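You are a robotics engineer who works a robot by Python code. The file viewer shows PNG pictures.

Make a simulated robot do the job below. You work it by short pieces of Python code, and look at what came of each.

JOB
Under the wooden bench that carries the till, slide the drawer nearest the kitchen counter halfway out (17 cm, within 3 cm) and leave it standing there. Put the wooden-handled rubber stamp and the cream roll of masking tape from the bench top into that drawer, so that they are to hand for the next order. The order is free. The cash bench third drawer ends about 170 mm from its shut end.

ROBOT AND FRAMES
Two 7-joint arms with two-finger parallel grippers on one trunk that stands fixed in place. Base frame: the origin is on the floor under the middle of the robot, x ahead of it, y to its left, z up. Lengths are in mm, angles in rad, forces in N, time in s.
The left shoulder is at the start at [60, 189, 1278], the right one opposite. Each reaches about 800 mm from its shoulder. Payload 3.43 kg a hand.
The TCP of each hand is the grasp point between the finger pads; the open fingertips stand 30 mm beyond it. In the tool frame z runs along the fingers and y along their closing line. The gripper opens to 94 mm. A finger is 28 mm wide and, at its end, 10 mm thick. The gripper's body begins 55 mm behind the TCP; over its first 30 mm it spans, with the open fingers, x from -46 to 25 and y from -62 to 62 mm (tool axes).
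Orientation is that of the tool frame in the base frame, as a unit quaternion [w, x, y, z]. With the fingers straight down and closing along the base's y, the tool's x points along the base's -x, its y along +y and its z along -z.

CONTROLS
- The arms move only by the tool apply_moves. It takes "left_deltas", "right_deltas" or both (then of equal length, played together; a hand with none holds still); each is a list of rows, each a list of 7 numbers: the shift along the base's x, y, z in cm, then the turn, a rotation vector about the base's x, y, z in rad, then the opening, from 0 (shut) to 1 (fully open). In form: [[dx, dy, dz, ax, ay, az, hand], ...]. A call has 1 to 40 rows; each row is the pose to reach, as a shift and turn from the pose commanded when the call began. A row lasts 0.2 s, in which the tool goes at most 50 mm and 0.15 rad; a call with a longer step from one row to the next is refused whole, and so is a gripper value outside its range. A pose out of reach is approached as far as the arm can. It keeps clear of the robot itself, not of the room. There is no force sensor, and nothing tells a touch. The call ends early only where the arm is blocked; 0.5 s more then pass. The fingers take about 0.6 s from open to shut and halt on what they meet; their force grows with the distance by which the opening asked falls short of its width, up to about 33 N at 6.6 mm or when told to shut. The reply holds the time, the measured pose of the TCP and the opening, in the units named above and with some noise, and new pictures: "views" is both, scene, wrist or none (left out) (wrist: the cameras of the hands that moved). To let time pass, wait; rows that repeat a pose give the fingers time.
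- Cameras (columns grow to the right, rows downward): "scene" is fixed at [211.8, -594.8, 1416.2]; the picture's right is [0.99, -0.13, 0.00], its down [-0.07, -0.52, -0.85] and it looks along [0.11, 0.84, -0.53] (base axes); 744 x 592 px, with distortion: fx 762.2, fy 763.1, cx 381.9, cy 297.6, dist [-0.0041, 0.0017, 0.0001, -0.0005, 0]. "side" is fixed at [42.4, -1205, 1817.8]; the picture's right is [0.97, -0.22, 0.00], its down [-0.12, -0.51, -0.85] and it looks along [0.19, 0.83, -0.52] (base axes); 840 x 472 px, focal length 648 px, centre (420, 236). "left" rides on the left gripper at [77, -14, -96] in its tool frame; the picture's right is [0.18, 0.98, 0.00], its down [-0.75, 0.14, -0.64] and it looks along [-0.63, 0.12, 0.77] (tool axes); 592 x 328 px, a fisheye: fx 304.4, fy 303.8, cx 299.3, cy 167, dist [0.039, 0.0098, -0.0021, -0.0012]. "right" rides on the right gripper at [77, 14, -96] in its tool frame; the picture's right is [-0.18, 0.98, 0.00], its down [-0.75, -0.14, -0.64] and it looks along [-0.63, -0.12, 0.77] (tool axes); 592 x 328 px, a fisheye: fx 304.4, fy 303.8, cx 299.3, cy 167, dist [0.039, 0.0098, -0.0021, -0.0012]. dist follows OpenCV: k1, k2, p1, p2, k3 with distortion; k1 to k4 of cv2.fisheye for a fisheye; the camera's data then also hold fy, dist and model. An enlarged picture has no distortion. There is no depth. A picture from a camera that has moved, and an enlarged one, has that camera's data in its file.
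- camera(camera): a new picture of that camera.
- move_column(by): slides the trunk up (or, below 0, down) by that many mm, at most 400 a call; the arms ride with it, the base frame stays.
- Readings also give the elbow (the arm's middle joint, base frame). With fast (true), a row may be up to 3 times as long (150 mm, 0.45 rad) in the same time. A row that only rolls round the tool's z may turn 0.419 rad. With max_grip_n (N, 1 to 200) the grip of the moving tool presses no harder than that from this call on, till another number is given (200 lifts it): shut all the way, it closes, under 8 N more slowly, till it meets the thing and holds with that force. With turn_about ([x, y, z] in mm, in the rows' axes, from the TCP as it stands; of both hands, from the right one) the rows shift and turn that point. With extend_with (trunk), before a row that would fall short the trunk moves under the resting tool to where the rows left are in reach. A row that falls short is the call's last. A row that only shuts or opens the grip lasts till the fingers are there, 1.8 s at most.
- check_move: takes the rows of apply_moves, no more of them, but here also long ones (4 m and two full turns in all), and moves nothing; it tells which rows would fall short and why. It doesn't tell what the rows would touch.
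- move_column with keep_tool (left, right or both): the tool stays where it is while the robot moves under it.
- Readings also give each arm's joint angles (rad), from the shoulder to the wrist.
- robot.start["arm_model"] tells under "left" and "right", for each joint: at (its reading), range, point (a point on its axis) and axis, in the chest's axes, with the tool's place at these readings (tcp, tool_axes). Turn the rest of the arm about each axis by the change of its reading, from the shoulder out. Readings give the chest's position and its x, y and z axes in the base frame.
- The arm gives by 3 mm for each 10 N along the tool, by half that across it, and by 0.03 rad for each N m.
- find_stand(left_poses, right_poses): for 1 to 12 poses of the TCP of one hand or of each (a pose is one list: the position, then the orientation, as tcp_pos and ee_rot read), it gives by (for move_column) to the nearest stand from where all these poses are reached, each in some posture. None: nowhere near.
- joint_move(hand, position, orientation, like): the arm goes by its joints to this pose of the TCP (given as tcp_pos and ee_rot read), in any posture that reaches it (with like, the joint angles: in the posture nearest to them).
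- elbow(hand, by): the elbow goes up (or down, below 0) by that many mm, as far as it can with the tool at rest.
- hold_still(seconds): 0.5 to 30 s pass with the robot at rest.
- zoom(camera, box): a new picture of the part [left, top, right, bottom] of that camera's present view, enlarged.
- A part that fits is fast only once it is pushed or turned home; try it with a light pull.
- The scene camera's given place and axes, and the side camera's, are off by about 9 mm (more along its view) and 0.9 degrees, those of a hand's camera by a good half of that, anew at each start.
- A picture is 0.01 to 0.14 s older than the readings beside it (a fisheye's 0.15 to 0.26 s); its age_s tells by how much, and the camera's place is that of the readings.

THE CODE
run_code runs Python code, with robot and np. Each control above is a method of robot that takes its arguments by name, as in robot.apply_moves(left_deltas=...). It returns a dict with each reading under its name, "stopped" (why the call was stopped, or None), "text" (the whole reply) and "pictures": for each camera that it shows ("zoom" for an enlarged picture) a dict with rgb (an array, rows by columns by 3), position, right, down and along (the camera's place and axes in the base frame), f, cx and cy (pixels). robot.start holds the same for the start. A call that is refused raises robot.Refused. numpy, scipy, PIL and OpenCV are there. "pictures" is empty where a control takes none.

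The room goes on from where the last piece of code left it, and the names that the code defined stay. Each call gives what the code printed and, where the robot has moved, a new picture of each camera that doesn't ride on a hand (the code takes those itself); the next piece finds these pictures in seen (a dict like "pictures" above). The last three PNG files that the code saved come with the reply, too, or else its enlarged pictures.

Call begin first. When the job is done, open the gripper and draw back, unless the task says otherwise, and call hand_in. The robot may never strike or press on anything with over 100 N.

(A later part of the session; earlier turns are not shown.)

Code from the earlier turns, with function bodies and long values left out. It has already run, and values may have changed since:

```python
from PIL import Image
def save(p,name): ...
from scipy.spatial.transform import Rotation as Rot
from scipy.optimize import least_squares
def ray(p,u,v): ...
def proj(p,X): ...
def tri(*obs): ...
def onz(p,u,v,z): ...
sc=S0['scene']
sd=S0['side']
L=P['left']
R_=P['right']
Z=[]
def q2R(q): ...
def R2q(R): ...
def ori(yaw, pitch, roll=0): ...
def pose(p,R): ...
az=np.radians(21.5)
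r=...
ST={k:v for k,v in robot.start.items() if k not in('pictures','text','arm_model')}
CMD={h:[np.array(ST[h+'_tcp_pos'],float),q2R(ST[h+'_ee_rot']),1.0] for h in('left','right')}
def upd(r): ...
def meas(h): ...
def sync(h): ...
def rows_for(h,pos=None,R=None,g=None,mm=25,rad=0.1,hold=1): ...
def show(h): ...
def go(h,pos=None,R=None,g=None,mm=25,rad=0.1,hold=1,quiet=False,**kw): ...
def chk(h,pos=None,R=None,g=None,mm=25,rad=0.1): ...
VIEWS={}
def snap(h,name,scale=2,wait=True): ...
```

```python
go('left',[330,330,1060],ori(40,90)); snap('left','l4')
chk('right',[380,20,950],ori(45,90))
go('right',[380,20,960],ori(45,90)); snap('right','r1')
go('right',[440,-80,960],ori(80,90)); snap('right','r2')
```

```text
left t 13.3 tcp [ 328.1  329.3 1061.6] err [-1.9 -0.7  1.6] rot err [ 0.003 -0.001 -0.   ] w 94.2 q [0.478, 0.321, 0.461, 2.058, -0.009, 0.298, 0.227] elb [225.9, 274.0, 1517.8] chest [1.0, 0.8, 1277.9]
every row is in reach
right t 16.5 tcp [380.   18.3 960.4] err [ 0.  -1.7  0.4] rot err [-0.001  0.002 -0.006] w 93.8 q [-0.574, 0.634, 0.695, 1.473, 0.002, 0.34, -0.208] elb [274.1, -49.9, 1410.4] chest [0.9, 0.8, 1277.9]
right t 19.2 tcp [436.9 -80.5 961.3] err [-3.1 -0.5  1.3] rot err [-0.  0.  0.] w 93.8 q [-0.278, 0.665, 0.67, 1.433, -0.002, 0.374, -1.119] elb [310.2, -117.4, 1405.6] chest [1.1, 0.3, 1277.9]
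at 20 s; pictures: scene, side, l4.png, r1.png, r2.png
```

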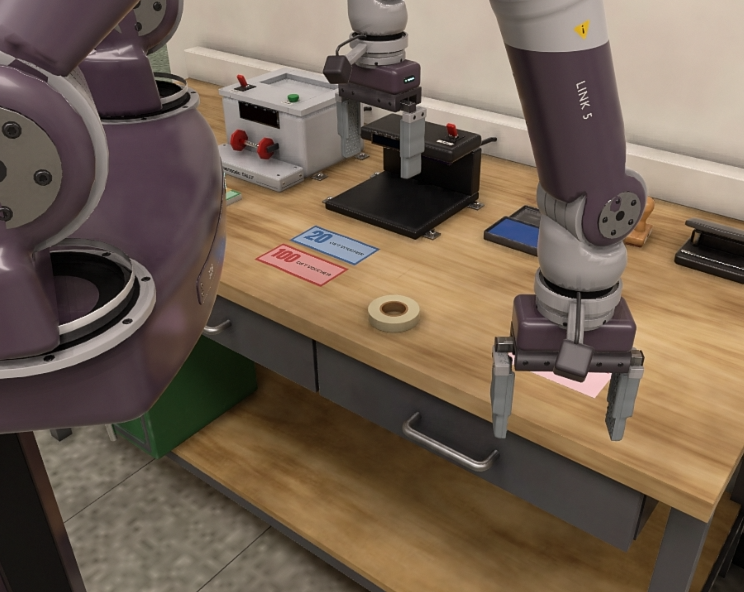

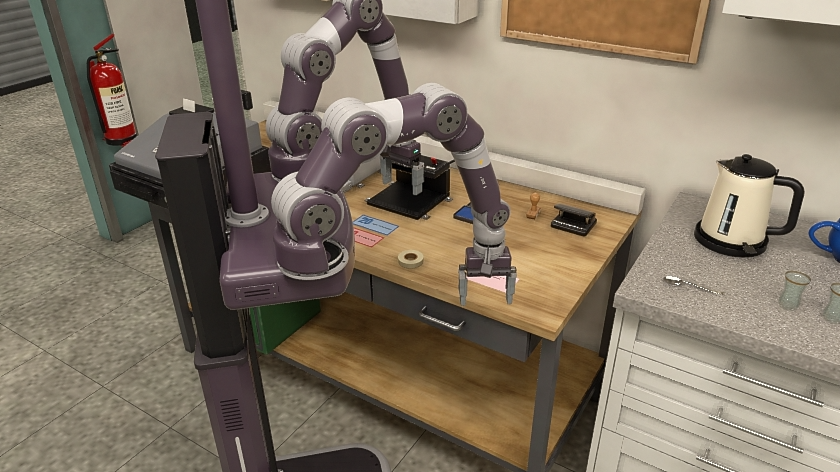

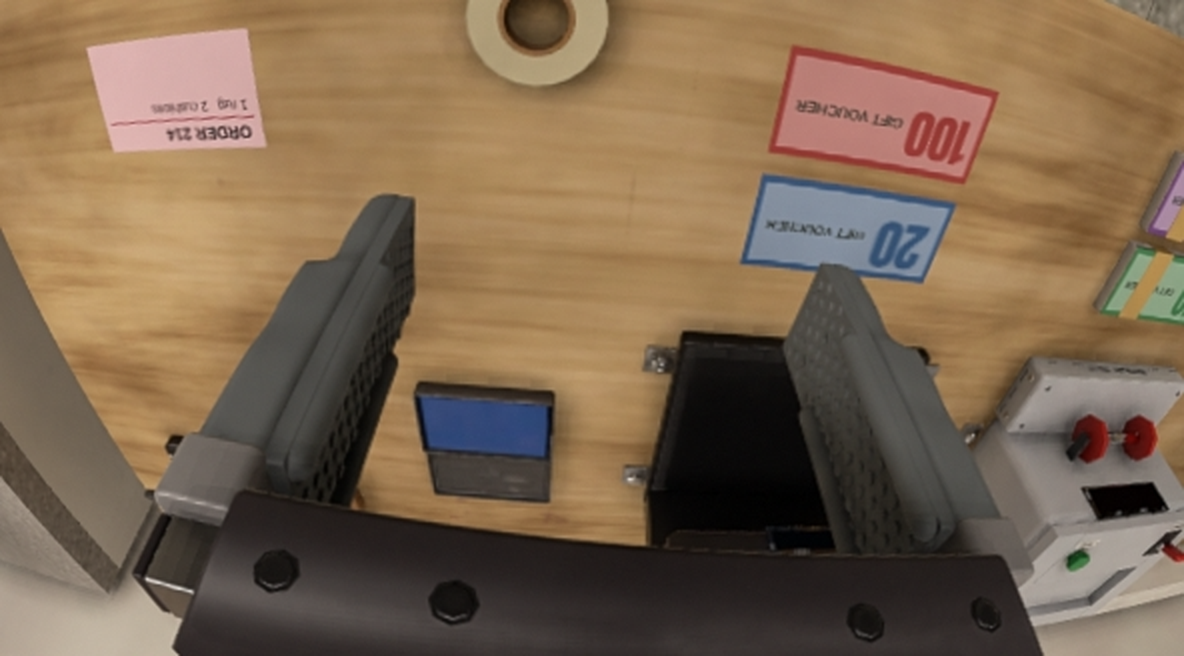

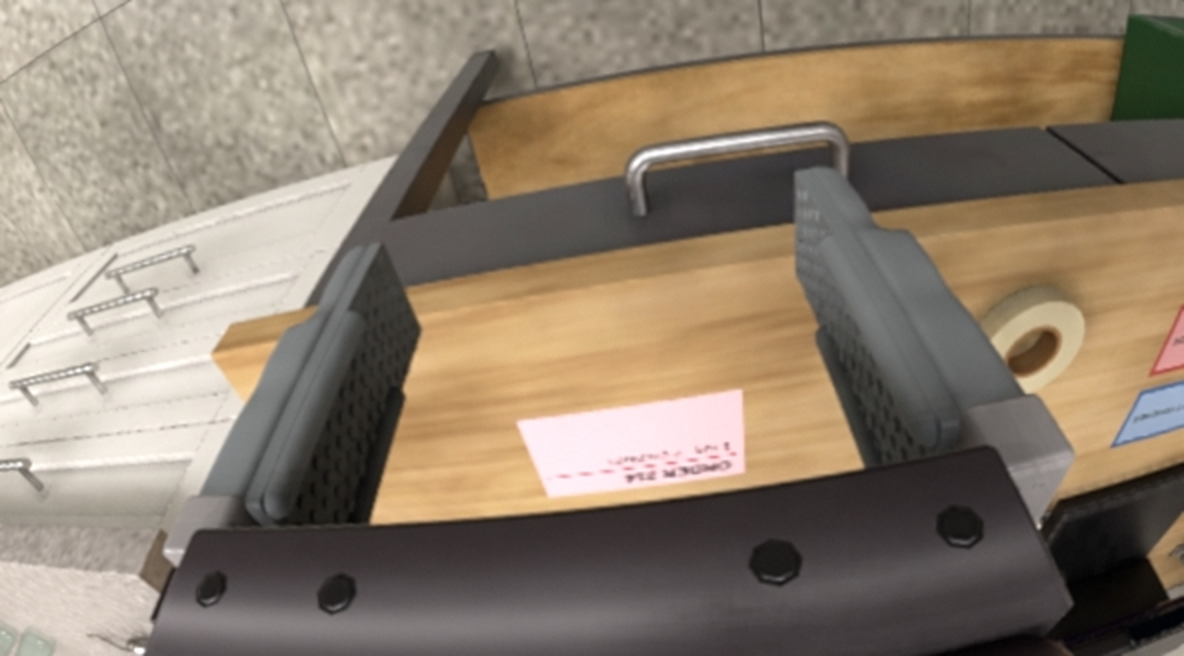

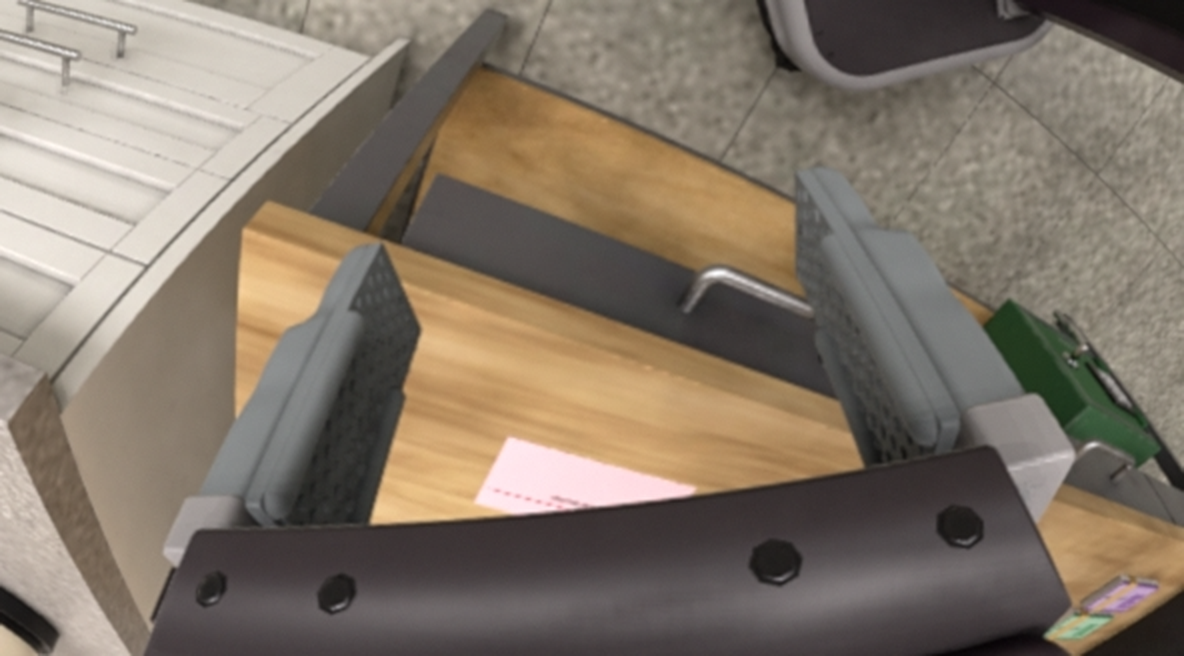

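```python
for i,c in enumerate(['scene','scene','side']): Z[i]['cam']=c; VIEWS['Z%d'%i]=Z[i]
sc['cam']='scene'; sd['cam']='side'; VIEWS['sc']=sc; VIEWS['sd']=sd
OBS={
'pinkNL':dict(l0=(312,167),r0=(851,118),l3=(253,155),l4=(247,29),r1=(742,389),r2=(696,487),Z0=(512,241),Z2=(419,101)),
'pinkNR':dict(l0=(221,260),r0=(706,272),l3=(226,296),l4=(87,47),r1=(517,421),r2=(509,437),sc=(597,397),Z2=(531,139)),
'pinkFL':dict(r0=(928,192),l3=(355,201),l4=(266,147),r1=(745,472),Z0=(586,168),Z2=(454,66)),
'pinkFR':dict(r0=(789,326),l1=(180,24),l4=(113,152),r1=(549,497),r2=(475,501),sc=(619,367),Z2=(563,102)),
'cornT':dict(l0=(82,295),r0=(468,378),l3=(138,386),r1=(213,356),r2=(244,229),Z2=(657,243)),
'cornB':dict(r1=(230,324),r2=(267,201),Z2=(654,265),sc=(707,521)),
'redNR':dict(l2=(1038,44),l4=(792,45),Z0=(24,44),Z2=(176,19)),
'redFR':dict(l2=(978,126),l4=(769,152),r1=(1150,376),sc=(347,267)),
'redNL':dict(l2=(1143,155),l4=(998,92),sc=(256,259)),
'redFL':dict(l2=(1090,221),l4=(965,183),sc=(283,244)),
'bluNR':dict(l2=(964,146),l4=(762,174),sc=(357,264)),
'bluFR':dict(l0=(829,71),l2=(905,222),l4=(740,263),r1=(1113,446),sc=(380,249)),
'bluNL':dict(l2=(1075,238),l4=(956,203),sc=(291,239)),
'bluFL':dict(l2=(1022,298),l4=(922,283),sc=(315,226)),
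'bolt1':dict(l0=(826,213),l1=(901,82),l2=(785,298),l4=(658,360),sc=(431,233)),
'bolt2':dict(l1=(895,267),l2=(680,424),l3=(989,93),l4=(635,475),sc=(476,204)),
'lidR':dict(l0=(720,456),l1=(657,355),l2=(450,393),l4=(436,493),Z1=(94,280)),
'lidL':dict(l2=(577,432),l3=(950,214),l4=(549,501)),
'knob':dict(l1=(536,438),l3=(788,463),r0=(1131,456),Z1=(341,215),sd=(535,198)),
'rootR':dict(r0=(685,55),r1=(640,211),r2=(687,309),Z0=(497,492),Z2=(417,215)),
'bendR':dict(r1=(637,163),r2=(712,274),r0=(651,22),Z0=(462,525),Z2=(398,231)),
'bendL':dict(r1=(835,133),Z0=(258,425),Z2=(305,192)),
'drBR':dict(r2=(439,175),Z2=(578,319),sc=(627,551)),
'drBL':dict(r1=(1044,128),Z0=(22,335),Z2=(179,163)),
'tapeC':dict(l4=(537,19),r1=(1035,349),Z0=(221,103),Z2=(278,43)),
}
CAMS=['left','right','scene','side']
CAL={c:np.zeros(6) for c in CAMS}
def cor(p,cal=None):
    x=(cal or CAL)[p['cam']]; q=dict(p)
    if p['cam'] in('left','right'):
        Rt=p['tool'][1]; dR=Rt*Rot.from_rotvec(x[3:])*Rt.inv(); dt=Rt.apply(x[:3])
    else: dR=Rot.from_rotvec(x[3:]); dt=x[:3]
    q['position']=np.array(p['position'])+dt
    for k in('right','down','along'): q[k]=dR.apply(np.array(p[k]))
    return q
def uv(v,pt):
    return ((pt[0]-0.5)/2,(pt[1]-0.5)/2) if VIEWS[v].get('model')=='fisheye' else pt
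def T(**o): return tri(*[(cor(VIEWS[v]),*uv(v,pt)) for v,pt in o.items()])
def OZ(v,pt,z): return onz(cor(VIEWS[v]),*uv(v,pt),z)
def BA():
    names=list(OBS)
    x0=np.r_[np.concatenate([CAL[c] for c in CAMS]),np.concatenate([T(**OBS[n])[0] for n in names])]
    def res(x,lab=False):
        cal={c:x[6*i:6*i+6] for i,c in enumerate(CAMS)}; V={v:cor(p,cal) for v,p in VIEWS.items()}
        out=[];labs=[]
        for i,n in enumerate(names):
            X=x[24+3*i:27+3*i]
            for v,pt in OBS[n].items():
                s=2.5 if v[0]=='Z' else 0.8
                out+=list((proj(V[v],X)-uv(v,pt))/s); labs.append((n,v))
        if lab: return np.array(out).reshape(-1,2),labs
        for c in CAMS:
            k=0.55 if c in('left','right') else 1
            out+=list(cal[c][:3]/(7*k))+list(cal[c][3:]/(0.012*k))
        return np.array(out)
    s=least_squares(res,x0,loss='soft_l1',x_scale='jac')
    for i,c in enumerate(CAMS): CAL[c]=s.x[6*i:6*i+6].copy(); print(c,CAL[c][:3].round(1),np.degrees(CAL[c][3:]).round(2))
    e,l=res(s.x,True); print('rms',np.sqrt((e**2).mean()))
    print([(a,b.round(1).tolist()) for a,b in zip(l,e) if np.abs(b).max()>2])
    PT={n:s.x[24+3*i:27+3*i] for i,n in enumerate(names)}
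    for n in names: print(n,PT[n].round(1))
    return PT
PT=BA()
```

```text
left [ 5.3 -3.6  1.2] [ 0.18 -0.1   0.66]
right [-1.9  1.2  1.8] [-0.28 -0.04  0.22]
scene [0.1 4.8 5. ] [-0.55  0.87 -0.04]
side [-3.6 -5.8  4.8] [0.5  0.34 0.4 ]
rms 0.564640169587496
[(('pinkNR', 'sc'), [-2.3, 0.6]), (('redFR', 'sc'), [1.6, 2.5])]
pinkNL [464.3 173.  823.6]
pinkNR [554.1  83.  823.6]
pinkFL [517.3 225.9 824.2]
pinkFR [606.5 135.4 824.6]
cornT [614.2 -91.8 821.4]
cornB [612.8 -92.6 794.7]
redNR [242.8 386.4 825.9]
redFR [288.4 433.1 825.7]
redNL [145.9 483.3 828.5]
redFL [189.6 530.3 826.9]
bluNR [300.7 442.4 827.9]
bluFR [344.8 489.7 825.3]
bluNL [202.6 540.7 828.7]
bluFL [246.4 587.6 826.8]
bolt1 [436.5 520.4 831. ]
bolt2 [538.4 624.7 826.8]
lidR [697.5 524.6 830.2]
lidL [618.7 597.8 832.9]
knob [773.1 462.3 884.7]
rootR [440.5  93.1 740.7]
bendR [417.6  74.8 738.4]
bendL [336.2 152.1 741.9]
drBR [571.1 -29.3 679.1]
drBL [227.7 313.8 681.1]
tapeC [338.5 288.9 839.6]
at 20 s; pictures: none, as the robot has not moved
```

```python
AM=robot.start['arm_model']
def fk(h,q,chest=None,full=False):
    m=AM[h]; Rr=Rot.identity(); t=np.zeros(3); pts=[]
    for i in range(7):
        p=Rr.apply(m['point'][i])+t; a=Rr.apply(m['axis'][i]); a/=np.linalg.norm(a); pts.append(p)
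        d=Rot.from_rotvec(a*(q[i]-m['at'][i])); Rr=d*Rr; t=d.apply(t-p)+p
    tcp=Rr.apply(m['tcp'])+t; Rt=Rr*Rot.from_matrix(np.array(m['tool_axes']).T)
    c=np.array(chest if chest is not None else ST['chest position'])
    return (tcp+c,Rt,np.array(pts)+c) if full else (tcp+c,Rt)
for h in('left','right'): print(fk(h,ST[h+'_joint angles'])[0].round(1),ST[h+'_tcp_pos'])
def ik(h,p,R,q0,chest=None,m=0.05):
    rg=np.array(AM[h]['range']); q0=np.clip(q0,rg[:,0]+m+1e-3,rg[:,1]-m-1e-3)
    def f(q):
        a,b=fk(h,q,chest); return np.r_[a-p,(b*R.inv()).as_rotvec()*300,(q-q0)*0.3]
    s=least_squares(f,q0,bounds=(rg[:,0]+m,rg[:,1]-m)); return s.x.round(2),np.linalg.norm(s.fun[:6]).round(1)
knob=PT['knob']
for cz in (1078,1028,978):
  for pit in (30,25,20):
    R=ori(21,pit,170); p=knob-R.apply([0,0,8])
    print(cz,pit,ik('left',p,R,[0.37,1.4,0,0.4,0,0,-2.9],chest=[2,1,cz]))
print('punch lever left front',T(Z1=(502,284),l1=(470,457)))
print('punch base FL',OZ('Z1',(460,440),826),OZ('l1',(434,361),835),'BL',OZ('l1',(482,436),835))
print('stamp base corners',[OZ('Z1',p,826) for p in [(266,368),(330,384)]],[OZ('Z1',p,844) for p in [(268,338),(340,352),(374,294)]],[OZ('l1',p,844) for p in [(509,366),(537,358),(570,408)]])
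print('inkpad',[OZ('l1',p,840) for p in [(609,198),(781,165)]])
```

```text
[ 326.   327.3 1065.1] [328.1, 329.0, 1061.7]
[436.9 -82.4 963.2] [436.7, -80.3, 961.2]
1078 30 (array([ 0.37,  1.55, -0.18,  0.65, -0.01,  0.07, -2.95]), np.float64(0.3))
1078 25 (array([ 0.37,  1.4 ,  0.2 ,  0.44, -0.01, -0.03, -2.95]), np.float64(0.0))
1078 20 (array([ 0.37,  1.41,  0.44,  0.11, -0.01, -0.04, -2.95]), np.float64(0.0))
1028 30 (array([ 0.37,  1.42, -0.18,  0.75, -0.01,  0.1 , -2.95]), np.float64(0.4))
1028 25 (array([ 0.37,  1.27,  0.17,  0.61, -0.02, -0.03, -2.95]), np.float64(0.0))
1028 20 (array([ 0.37,  1.21,  0.51,  0.24, -0.01, -0.04, -2.95]), np.float64(0.0))
978 30 (array([ 0.37,  1.34, -0.19,  0.77, -0.01,  0.18, -2.95]), np.float64(0.7))
978 25 (array([ 0.37,  1.26, -0.09,  0.84, -0.01,  0.  , -2.95]), np.float64(0.1))
978 20 (array([ 0.37,  1.08,  0.43,  0.45, -0.01, -0.04, -2.95]), np.float64(0.0))
punch lever left front (array([834. , 430.3, 871.1]), [7.2, 7.2])
punch base FL [794.2 374.8 826. ] [788.7 375.1 835. ] BL [863.  445.6 835. ]
stamp base corners [array([742.8, 443.8, 826. ]), array([763. , 426.6, 826. ])] [array([737.8, 436.9, 844. ]), array([761.5, 420.8, 844. ]), array([797. , 467.4, 844. ])] [array([752.8, 425.9, 844. ]), array([733.7, 440.4, 844. ]), array([774. , 489.3, 844. ])]
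inkpad [array([589.7, 417.8, 840. ]), array([517.3, 491.3, 840. ])]
at 20 s; pictures: none, as the robot has not moved
```

```python
go('right',[330,-300,1060],ori(20,90))
go('left',[430,330,1150],ori(110,90))
go('left',[450,340,1170],ori(186,90))
chk('left',[560,380,1300],ori(21,25,-165))
```

```text
right t 23.1 tcp [ 327.5 -300.6 1063.3] err [-2.5 -0.6  3.3] rot err [ 0.001 -0.006  0.001] w 93.8 q [0.401, 0.141, 0.724, 1.937, 0.012, 0.335, -0.764] elb [215.2, -251.6, 1511.0] chest [0.6, 0.2, 1277.3]
left t 26.9 tcp [ 426.9  328.7 1150.2] err [-3.1 -1.3  0.2] rot err [ 0.005  0.007 -0.004] w 94.2 q [0.363, 0.387, 0.251, 1.754, -0.007, 0.75, 1.56] elb [231.3, 254.1, 1532.0] chest [0.9, 0.2, 1277.3]
left t 30.2 tcp [ 449.   337.8 1171.9] err [-1.  -2.2  1.9] rot err [-0.     0.008 -0.003] w 94.2 q [0.368, 0.429, 0.211, 1.642, 0.0, 0.862, 2.876] elb [233.4, 258.9, 1530.4] chest [1.0, 0.3, 1277.3]
every row is in reach
at 30 s; pictures: scene, side
```

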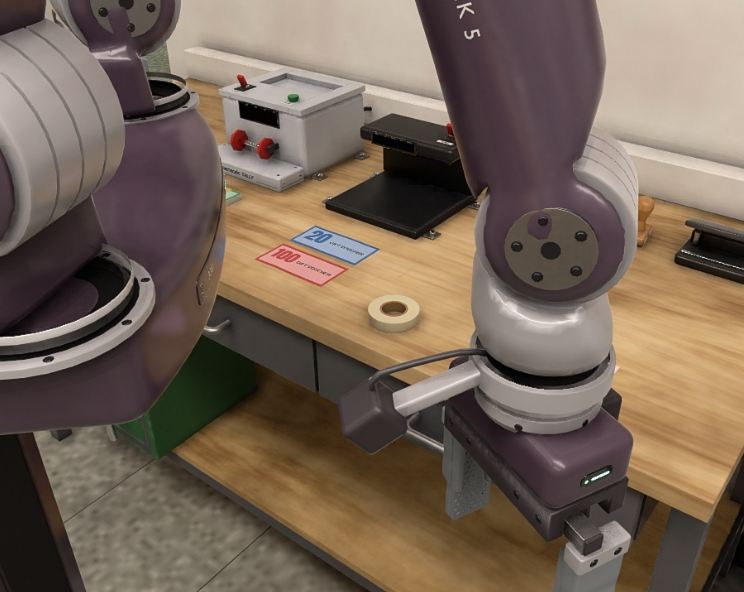

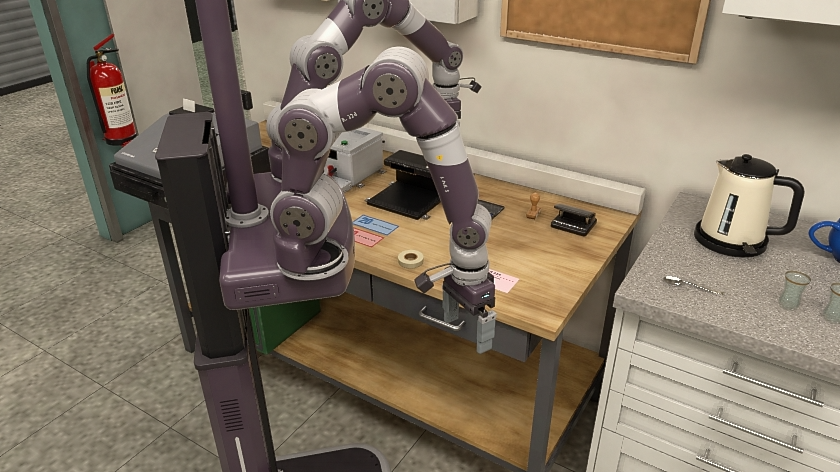

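```python
def col(by,keep=None):
    kw={'keep_tool':keep} if keep else {}
    r=robot.move_column(by=by,**kw); upd(r)
    if r['stopped']: print('STOPPED',r['text'])
    for h in('left','right'):
        if keep not in (h,'both'): CMD[h][0]=CMD[h][0]+[0,0,by]
        show(h)
    return r
Rs=ori(21,25,-167)
go('left',[540,373,1250],Rs)
col(-170)
snap('left','l5')
```

```text
left t 34.1 tcp [ 536.8  370.9 1251.3] err [-3.2 -2.1  1.3] rot err [ 0.     0.002 -0.001] w 94.2 q [0.367, 0.284, 0.265, 2.061, -0.002, -0.602, 2.915] elb [208.6, 247.2, 1554.3] chest [1.9, 0.8, 1286.1]
left t 36.7 tcp [ 538.7  371.1 1081.7] err [-1.3 -1.9  1.7] rot err [ 0.001  0.005 -0.003] w 94.2 q [0.368, 0.279, 0.271, 2.054, -0.003, -0.593, 2.915] elb [204.6, 244.7, 1388.1] chest [2.0, -0.7, 1114.9]
right t 36.7 tcp [ 328.2 -299.9  892.5] err [-1.8  0.1  2.5] rot err [ 0.001 -0.006  0.001] w 93.8 q [0.401, 0.122, 0.791, 1.89, 0.012, 0.335, -0.763] elb [213.1, -252.8, 1341.5] chest [2.0, -0.7, 1114.9]
at 37 s; pictures: scene, side, l5.png
```

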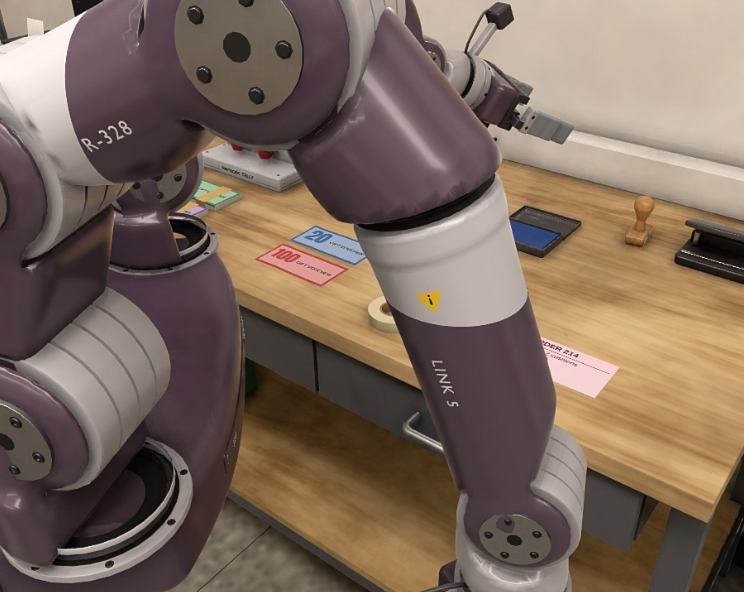

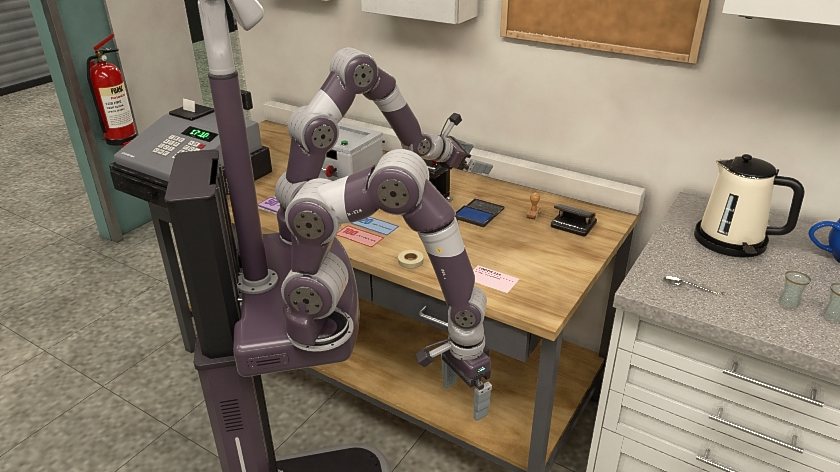

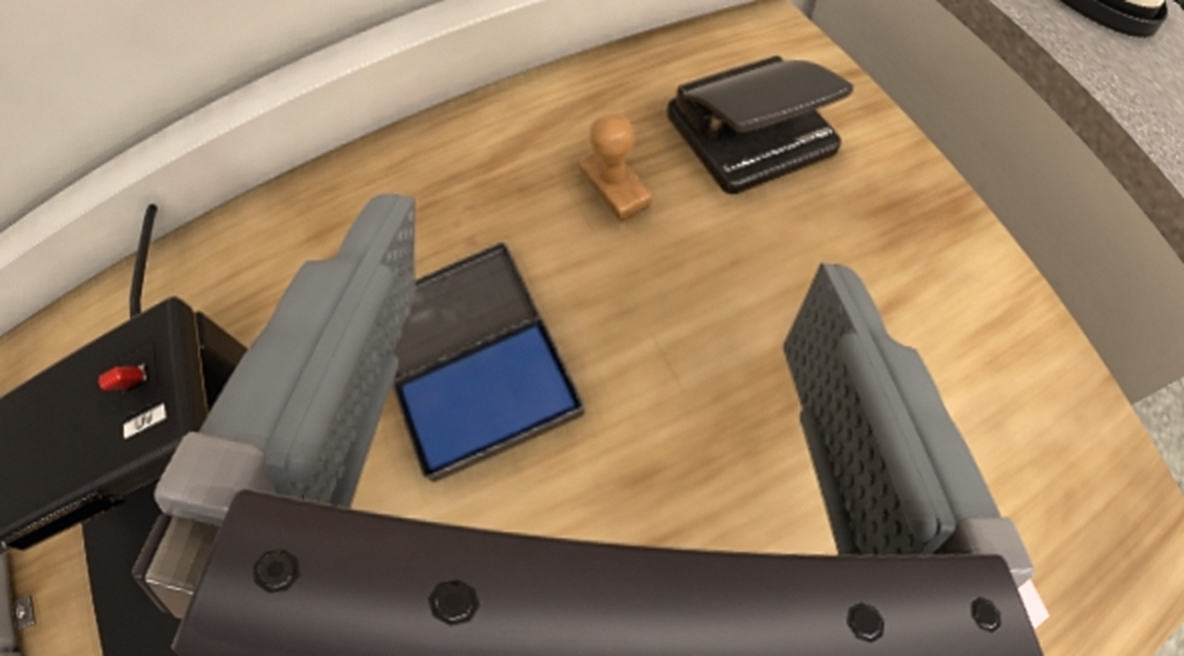

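```python
print('knob pred',proj(cor(VIEWS['l5']),PT['knob'])*2+0.5)
col(-110)
chk('left',PT['knob']-Rs.apply([0,0,8]),Rs)
snap('left','l6')
print('knob pred',proj(cor(VIEWS['l6']),PT['knob'])*2+0.5)
```

```text
knob pred [612.68000405 128.8143927 ]
left t 39.2 tcp [536.8 371.  973.2] err [-3.2 -2.   3.2] rot err [ 0.001  0.005 -0.003] w 94.2 q [0.368, 0.278, 0.274, 2.051, -0.003, -0.593, 2.915] elb [204.9, 245.5, 1275.3] chest [1.4, 0.1, 1004.6]
right t 39.2 tcp [ 327.8 -300.6  783.1] err [-2.2 -0.6  3.1] rot err [ 0.001 -0.006  0.001] w 93.8 q [0.4, 0.124, 0.792, 1.887, 0.012, 0.333, -0.763] elb [214.3, -254.3, 1232.5] chest [1.4, 0.1, 1004.6]
every row is in reach
knob pred [602.62113471  -2.62151542]
at 40 s; pictures: scene, side, l6.png
```

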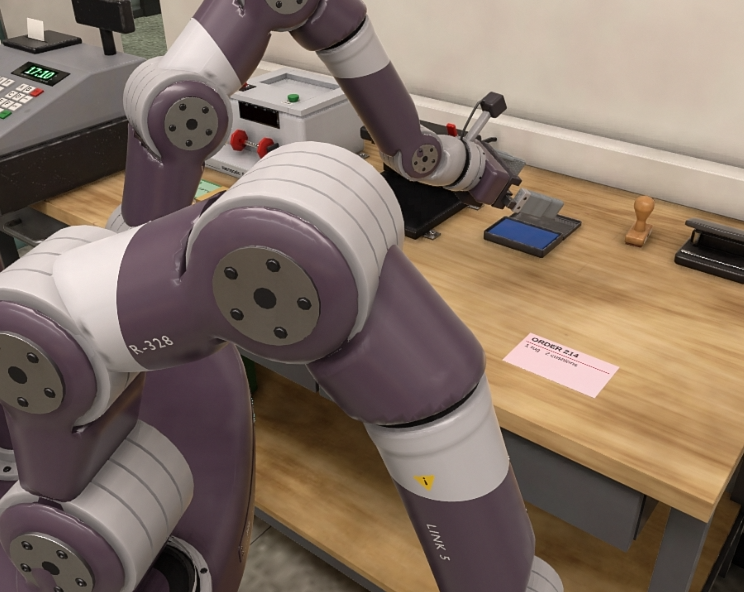

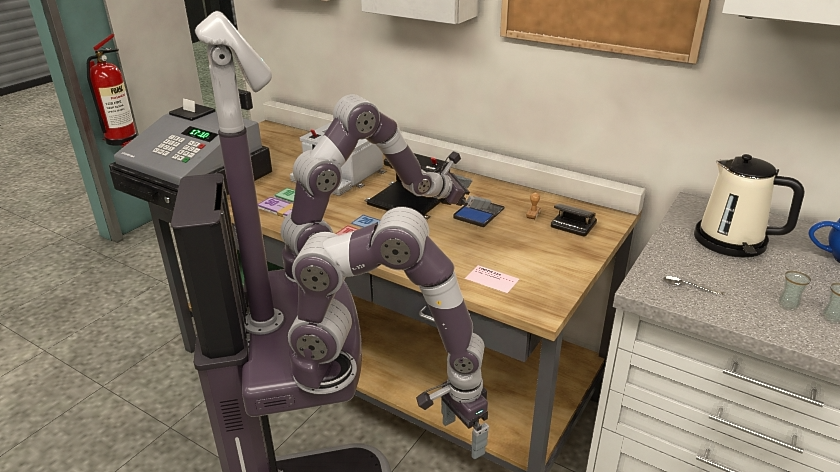

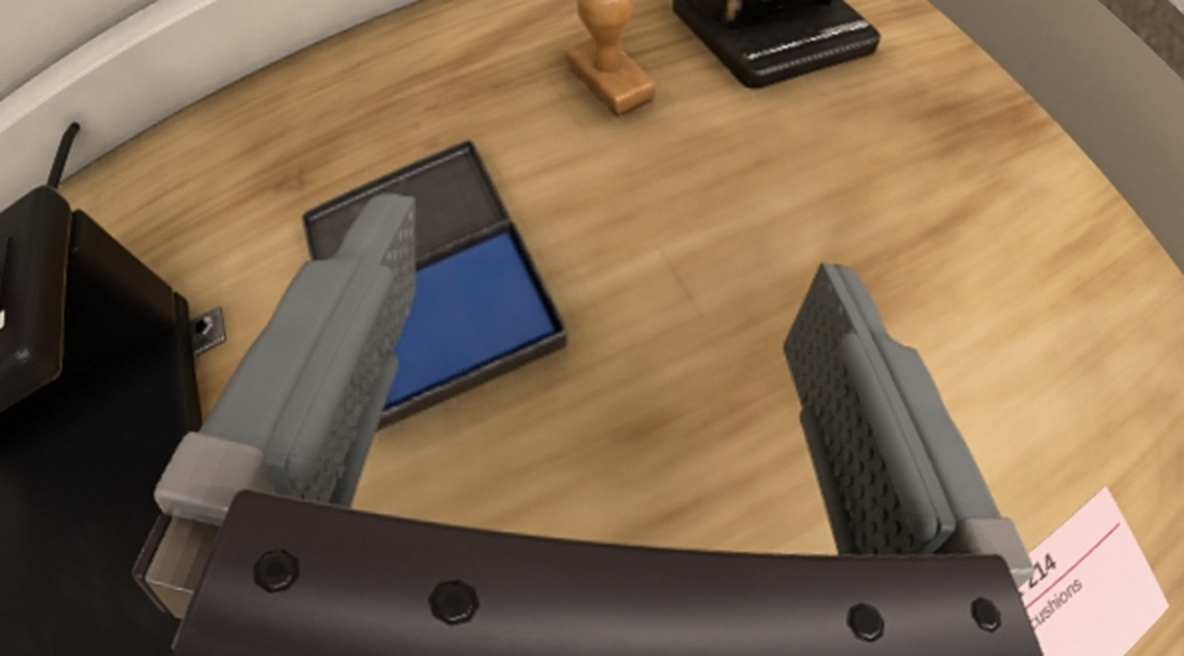

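```python
zs=Rs.apply([0,0,1.])
go('left',PT['knob']-zs*110,Rs,g=0.8); snap('left','l7')
print('knob pred',proj(cor(VIEWS['l7']),PT['knob'])*2+0.5)
go('left',PT['knob']-zs*60,Rs,g=0.8,mm=15); snap('left','l8')
print('knob pred',proj(cor(VIEWS['l8']),PT['knob'])*2+0.5)
```

```text
left t 41.7 tcp [677.7 422.2 933.6] err [-2.4 -4.4  2.4] rot err [-0.001  0.002 -0.002] w 75.0 q [0.363, 0.77, 0.147, 1.438, 0.0, -0.346, 2.916] elb [301.4, 280.6, 1191.4] chest [1.8, 0.3, 1004.6]
knob pred [603.99037217 139.98960059]
left t 43.5 tcp [720.1 440.  911.8] err [-2.3 -2.8  1.7] rot err [-0.003  0.005 -0.   ] w 75.0 q [0.365, 0.974, 0.08, 1.192, -0.007, -0.237, 2.922] elb [329.2, 293.5, 1144.3] chest [1.5, 1.2, 1005.0]
knob pred [607.92541145 203.42690074]
at 44 s; pictures: scene, side, l7.png, l8.png
```

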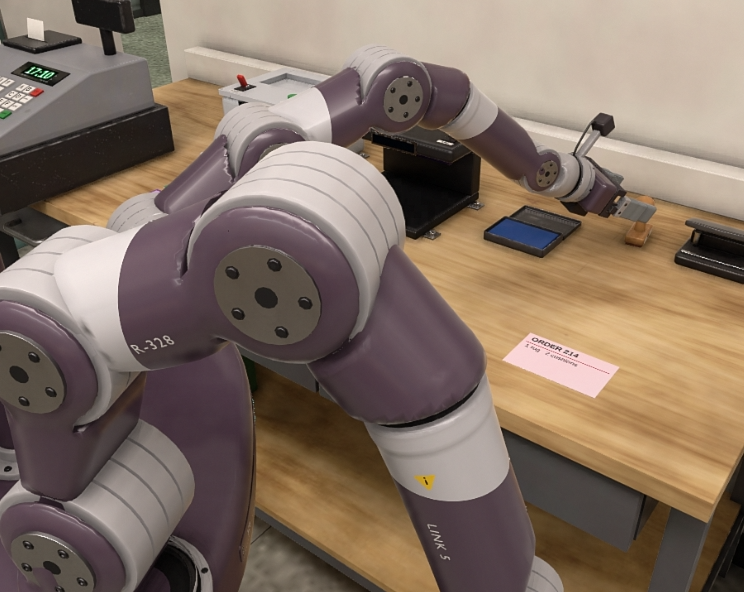

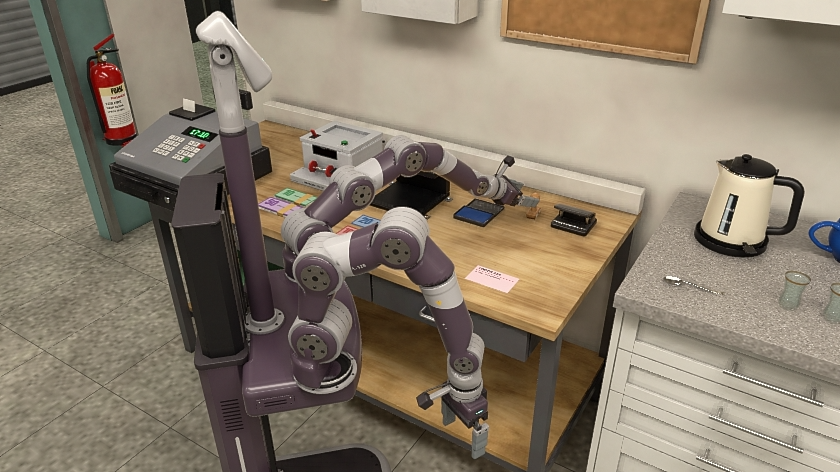

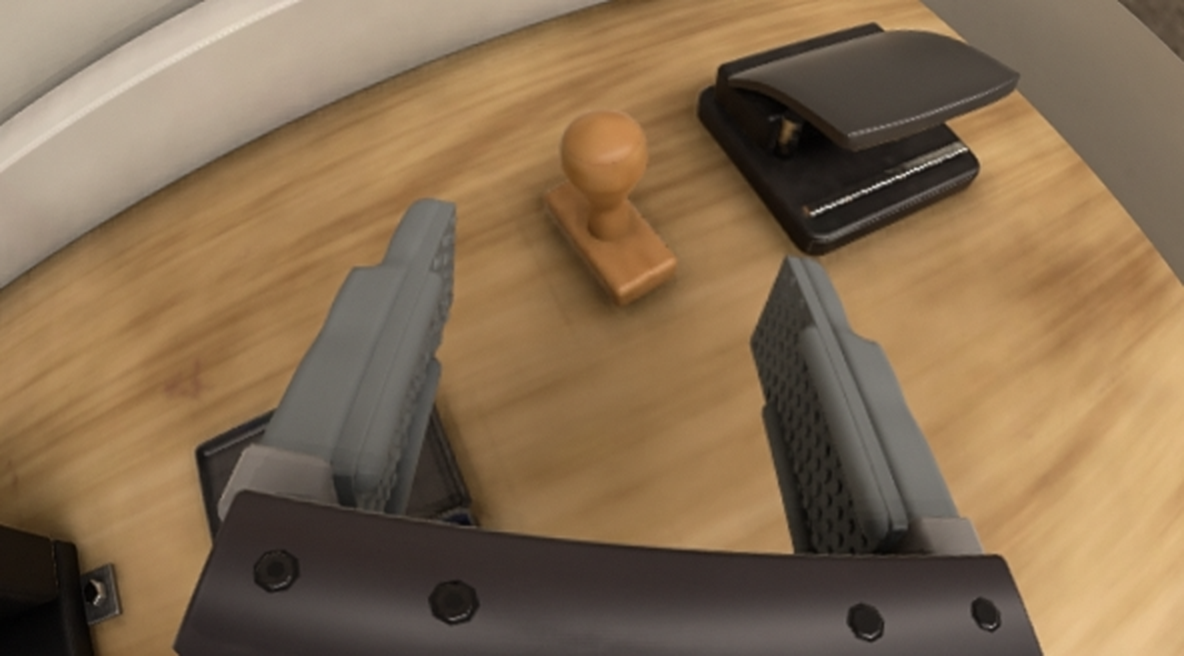

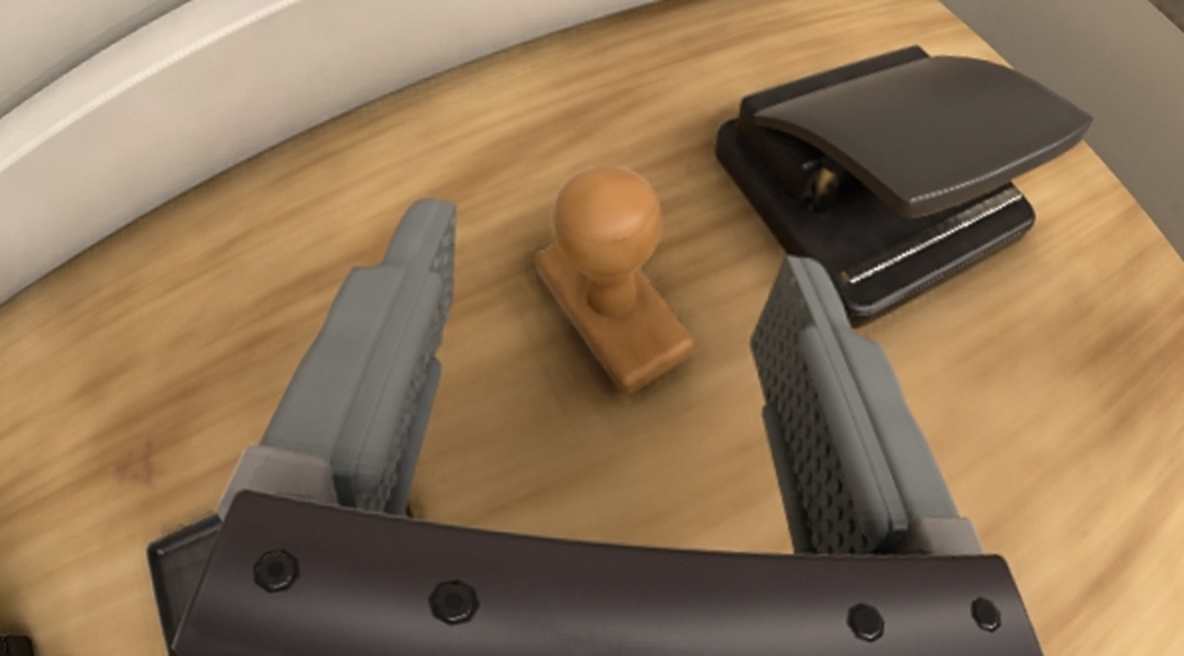

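```python
OBS['knob'].update(l5=(612,137),l7=(604,153),l8=(607,220))
OBS['lidR'].update(l5=(502,243),l6=(470,142))
OBS['lidL'].update(l6=(304,214),l7=(196,448),l8=(148,545))
OBS['bolt2'].update(l6=(207,325),l7=(98,593))
OBS['pinkFR'].update(l6=(1106,486)); OBS['pinkNR'].update(l6=(1169,607))
OBS['lever']=dict(l5=(738,130),l7=(852,146),l8=(906,212),Z1=(502,290))
PT=BA()
def tp(v,X):
    p,R=VIEWS[v]['tool']; return (proj(cor(VIEWS[v]),p+R.apply(X))*2+0.5).round(0)
for v,w in(('l8',37.5),('l6',47.1)):
    print([ (X,tp(v,X)) for X in ([10,-w,30],[-10,-w,30],[10,w,30],[-10,w,30])])
p,R=meas('left'); print('knob in tool',R.inv().apply(PT['knob']-p))
```

```text
left [ 3.9 -2.   5.3] [0.45 0.06 0.76]
right [-2.4  1.9  5.3] [-0.15  0.02  0.23]
scene [-1.1  7.6  1.5] [-0.69  0.72 -0.06]
side [-3.3 -2.3  3.1] [0.36 0.29 0.43]
rms 0.6739313017391922
[(('pinkNR', 'sc'), [-2.7, 0.4]), (('redFR', 'sc'), [1.7, 2.3]), (('bolt2', 'l3'), [-2.5, -1.1]), (('lever', 'l5'), [2.4, 0.4])]
pinkNL [464.2 172.8 820.1]
pinkNR [553.2  82.7 821.2]
pinkFL [517.3 225.8 820.6]
pinkFR [606.2 135.2 821.6]
cornT [613.6 -91.6 818.9]
cornB [612.4 -92.4 792.2]
redNR [243.3 387.1 820.6]
redFR [288.9 433.3 821. ]
redNL [146.4 484.2 822.5]
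redFL [190.3 531.2 820.8]
bluNR [301.4 442.9 822.6]
bluFR [345.4 489.6 820.3]
bluNL [203.3 541.5 822.7]
bluFL [247.2 588.3 820.6]
bolt1 [437.3 520.3 826. ]
bolt2 [537.  619.2 826.1]
lidR [696.4 522.8 826.6]
lidL [618.8 596.1 829.4]
knob [771.7 461.7 880.8]
rootR [440.5  92.8 737.6]
bendR [417.7  74.5 735.4]
bendL [336.6 152.2 738.1]
drBR [571.1 -29.4 676.8]
drBL [228.3 313.3 677. ]
tapeC [338.7 289.1 835.3]
lever [799.6 377.8 887.5]
[([10, -37.5, 30], array([462., 214.])), ([-10, -37.5, 30], array([458., 284.])), ([10, 37.5, 30], array([775., 264.])), ([-10, 37.5, 30], array([749., 327.]))]
[([10, -47.1, 30], array([414., 213.])), ([-10, -47.1, 30], array([415., 284.])), ([10, 47.1, 30], array([810., 273.])), ([-10, 47.1, 30], array([782., 335.]))]
knob in tool [-4.64097379 -1.1038074  64.03755091]
at 44 s; pictures: none, as the robot has not moved
```

```python
def fine(h,target,R=None,mm=10,it=1,g=None):
    target=np.array(target,float)
    for i in range(it):
        e=meas(h)[0]-CMD[h][0]
        go(h,target-np.clip(e,-6,6),R,g=g,mm=mm,quiet=True)
    show(h); print('off target',(meas(h)[0]-target).round(1))
tg=PT['knob']-zs*4
chk('left',tg+[2.3,2.8,-1.7],Rs)
fine('left',tg,Rs,it=2)
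snap('left','l9')
print('knob pred',proj(cor(VIEWS['l9']),PT['knob'])*2+0.5)
_=robot.zoom(camera='scene',box=[560,130,744,280])
```

```text
every row is in reach
left t 47.5 tcp [768.  460.5 885.1] err [-2.  -2.2  2.1] rot err [-0.002  0.002 -0.001] w 75.0 q [0.368, 1.311, -0.07, 0.798, -0.105, -0.031, 3.019] elb [354.8, 302.9, 1065.2] chest [1.7, 1.3, 1005.0]
off target [-0.4  0.1  2.6]
knob pred [621.59089148 355.59650198]
at 48 s; pictures: scene, side, l9.png
```

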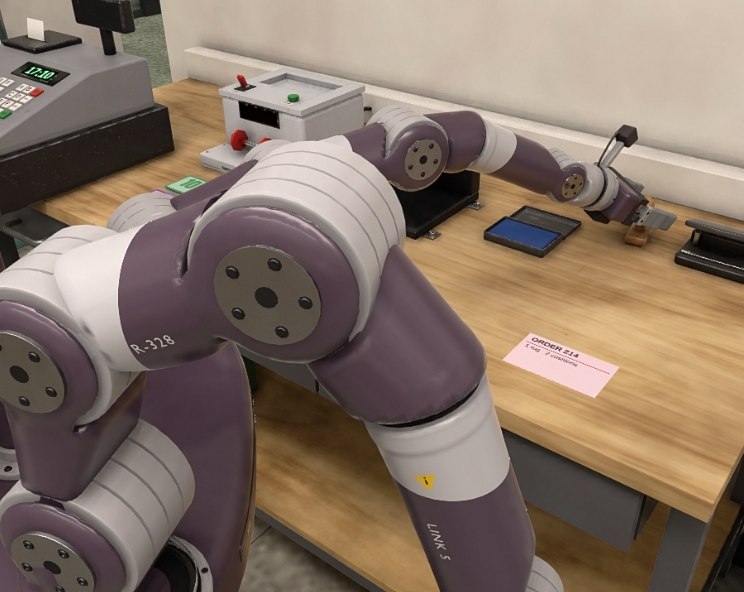

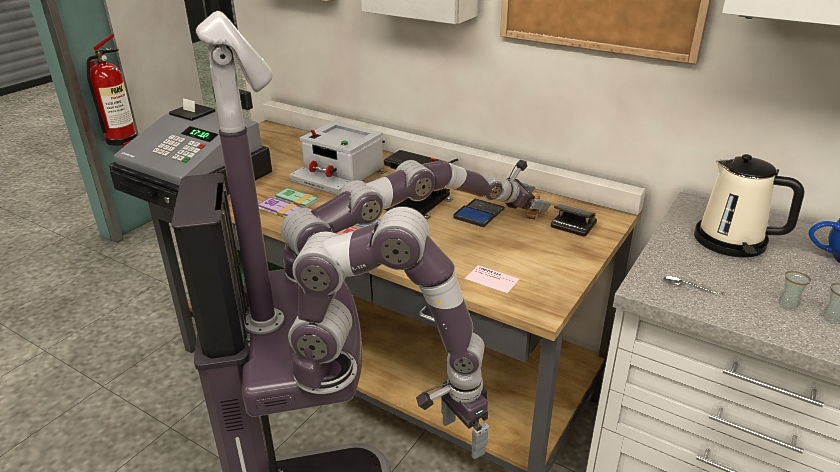

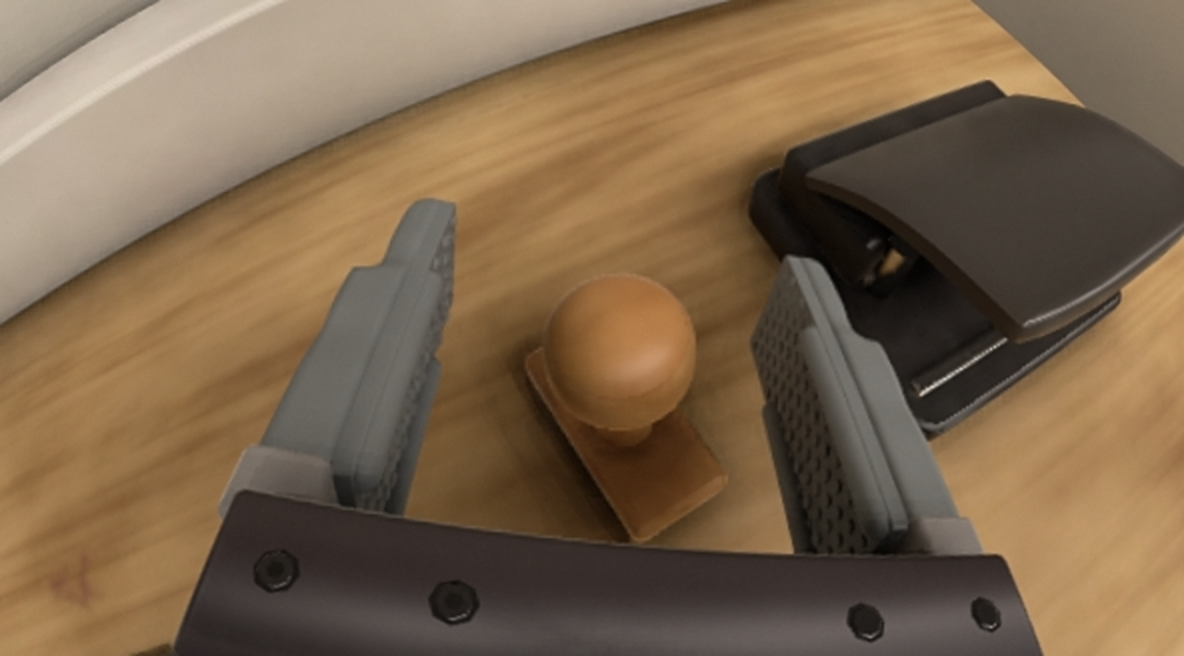

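```python
go('left',CMD['left'][0]+[0,0,-2.5],quiet=True)
go('left',g=0.5,hold=0,quiet=True)
go('left',g=0.0,hold=2,max_grip_n=20)
p_grasp=meas('left')[0].copy(); c_grasp=CMD['left'][0].copy()
snap('left','l10')
go('left',CMD['left'][0]+[-5,-2,40],mm=10)
snap('left','l11')
_=robot.zoom(camera='scene',box=[560,130,744,280])
Image.fromarray(_['pictures']['zoom']['rgb']).save('z.png')
```

```text
left t 50.8 tcp [768.3 461.5 881.6] err [-1.7 -1.2  1.1] rot err [-0.003  0.009  0.   ] w 29.6 q [0.37, 1.319, -0.077, 0.798, -0.113, -0.026, 3.026] elb [352.4, 303.4, 1059.8] chest [1.6, 1.3, 1005.0]
left t 53.1 tcp [762.8 458.9 922.7] err [-2.2 -1.8  2.2] rot err [-0.002  0.008  0.003] w 29.6 q [0.368, 1.208, -0.093, 0.885, -0.08, 0.012, 2.995] elb [347.2, 302.6, 1091.4] chest [0.9, -0.2, 998.3]
at 54 s; pictures: scene, side, l10.png, l11.png, z.png
```

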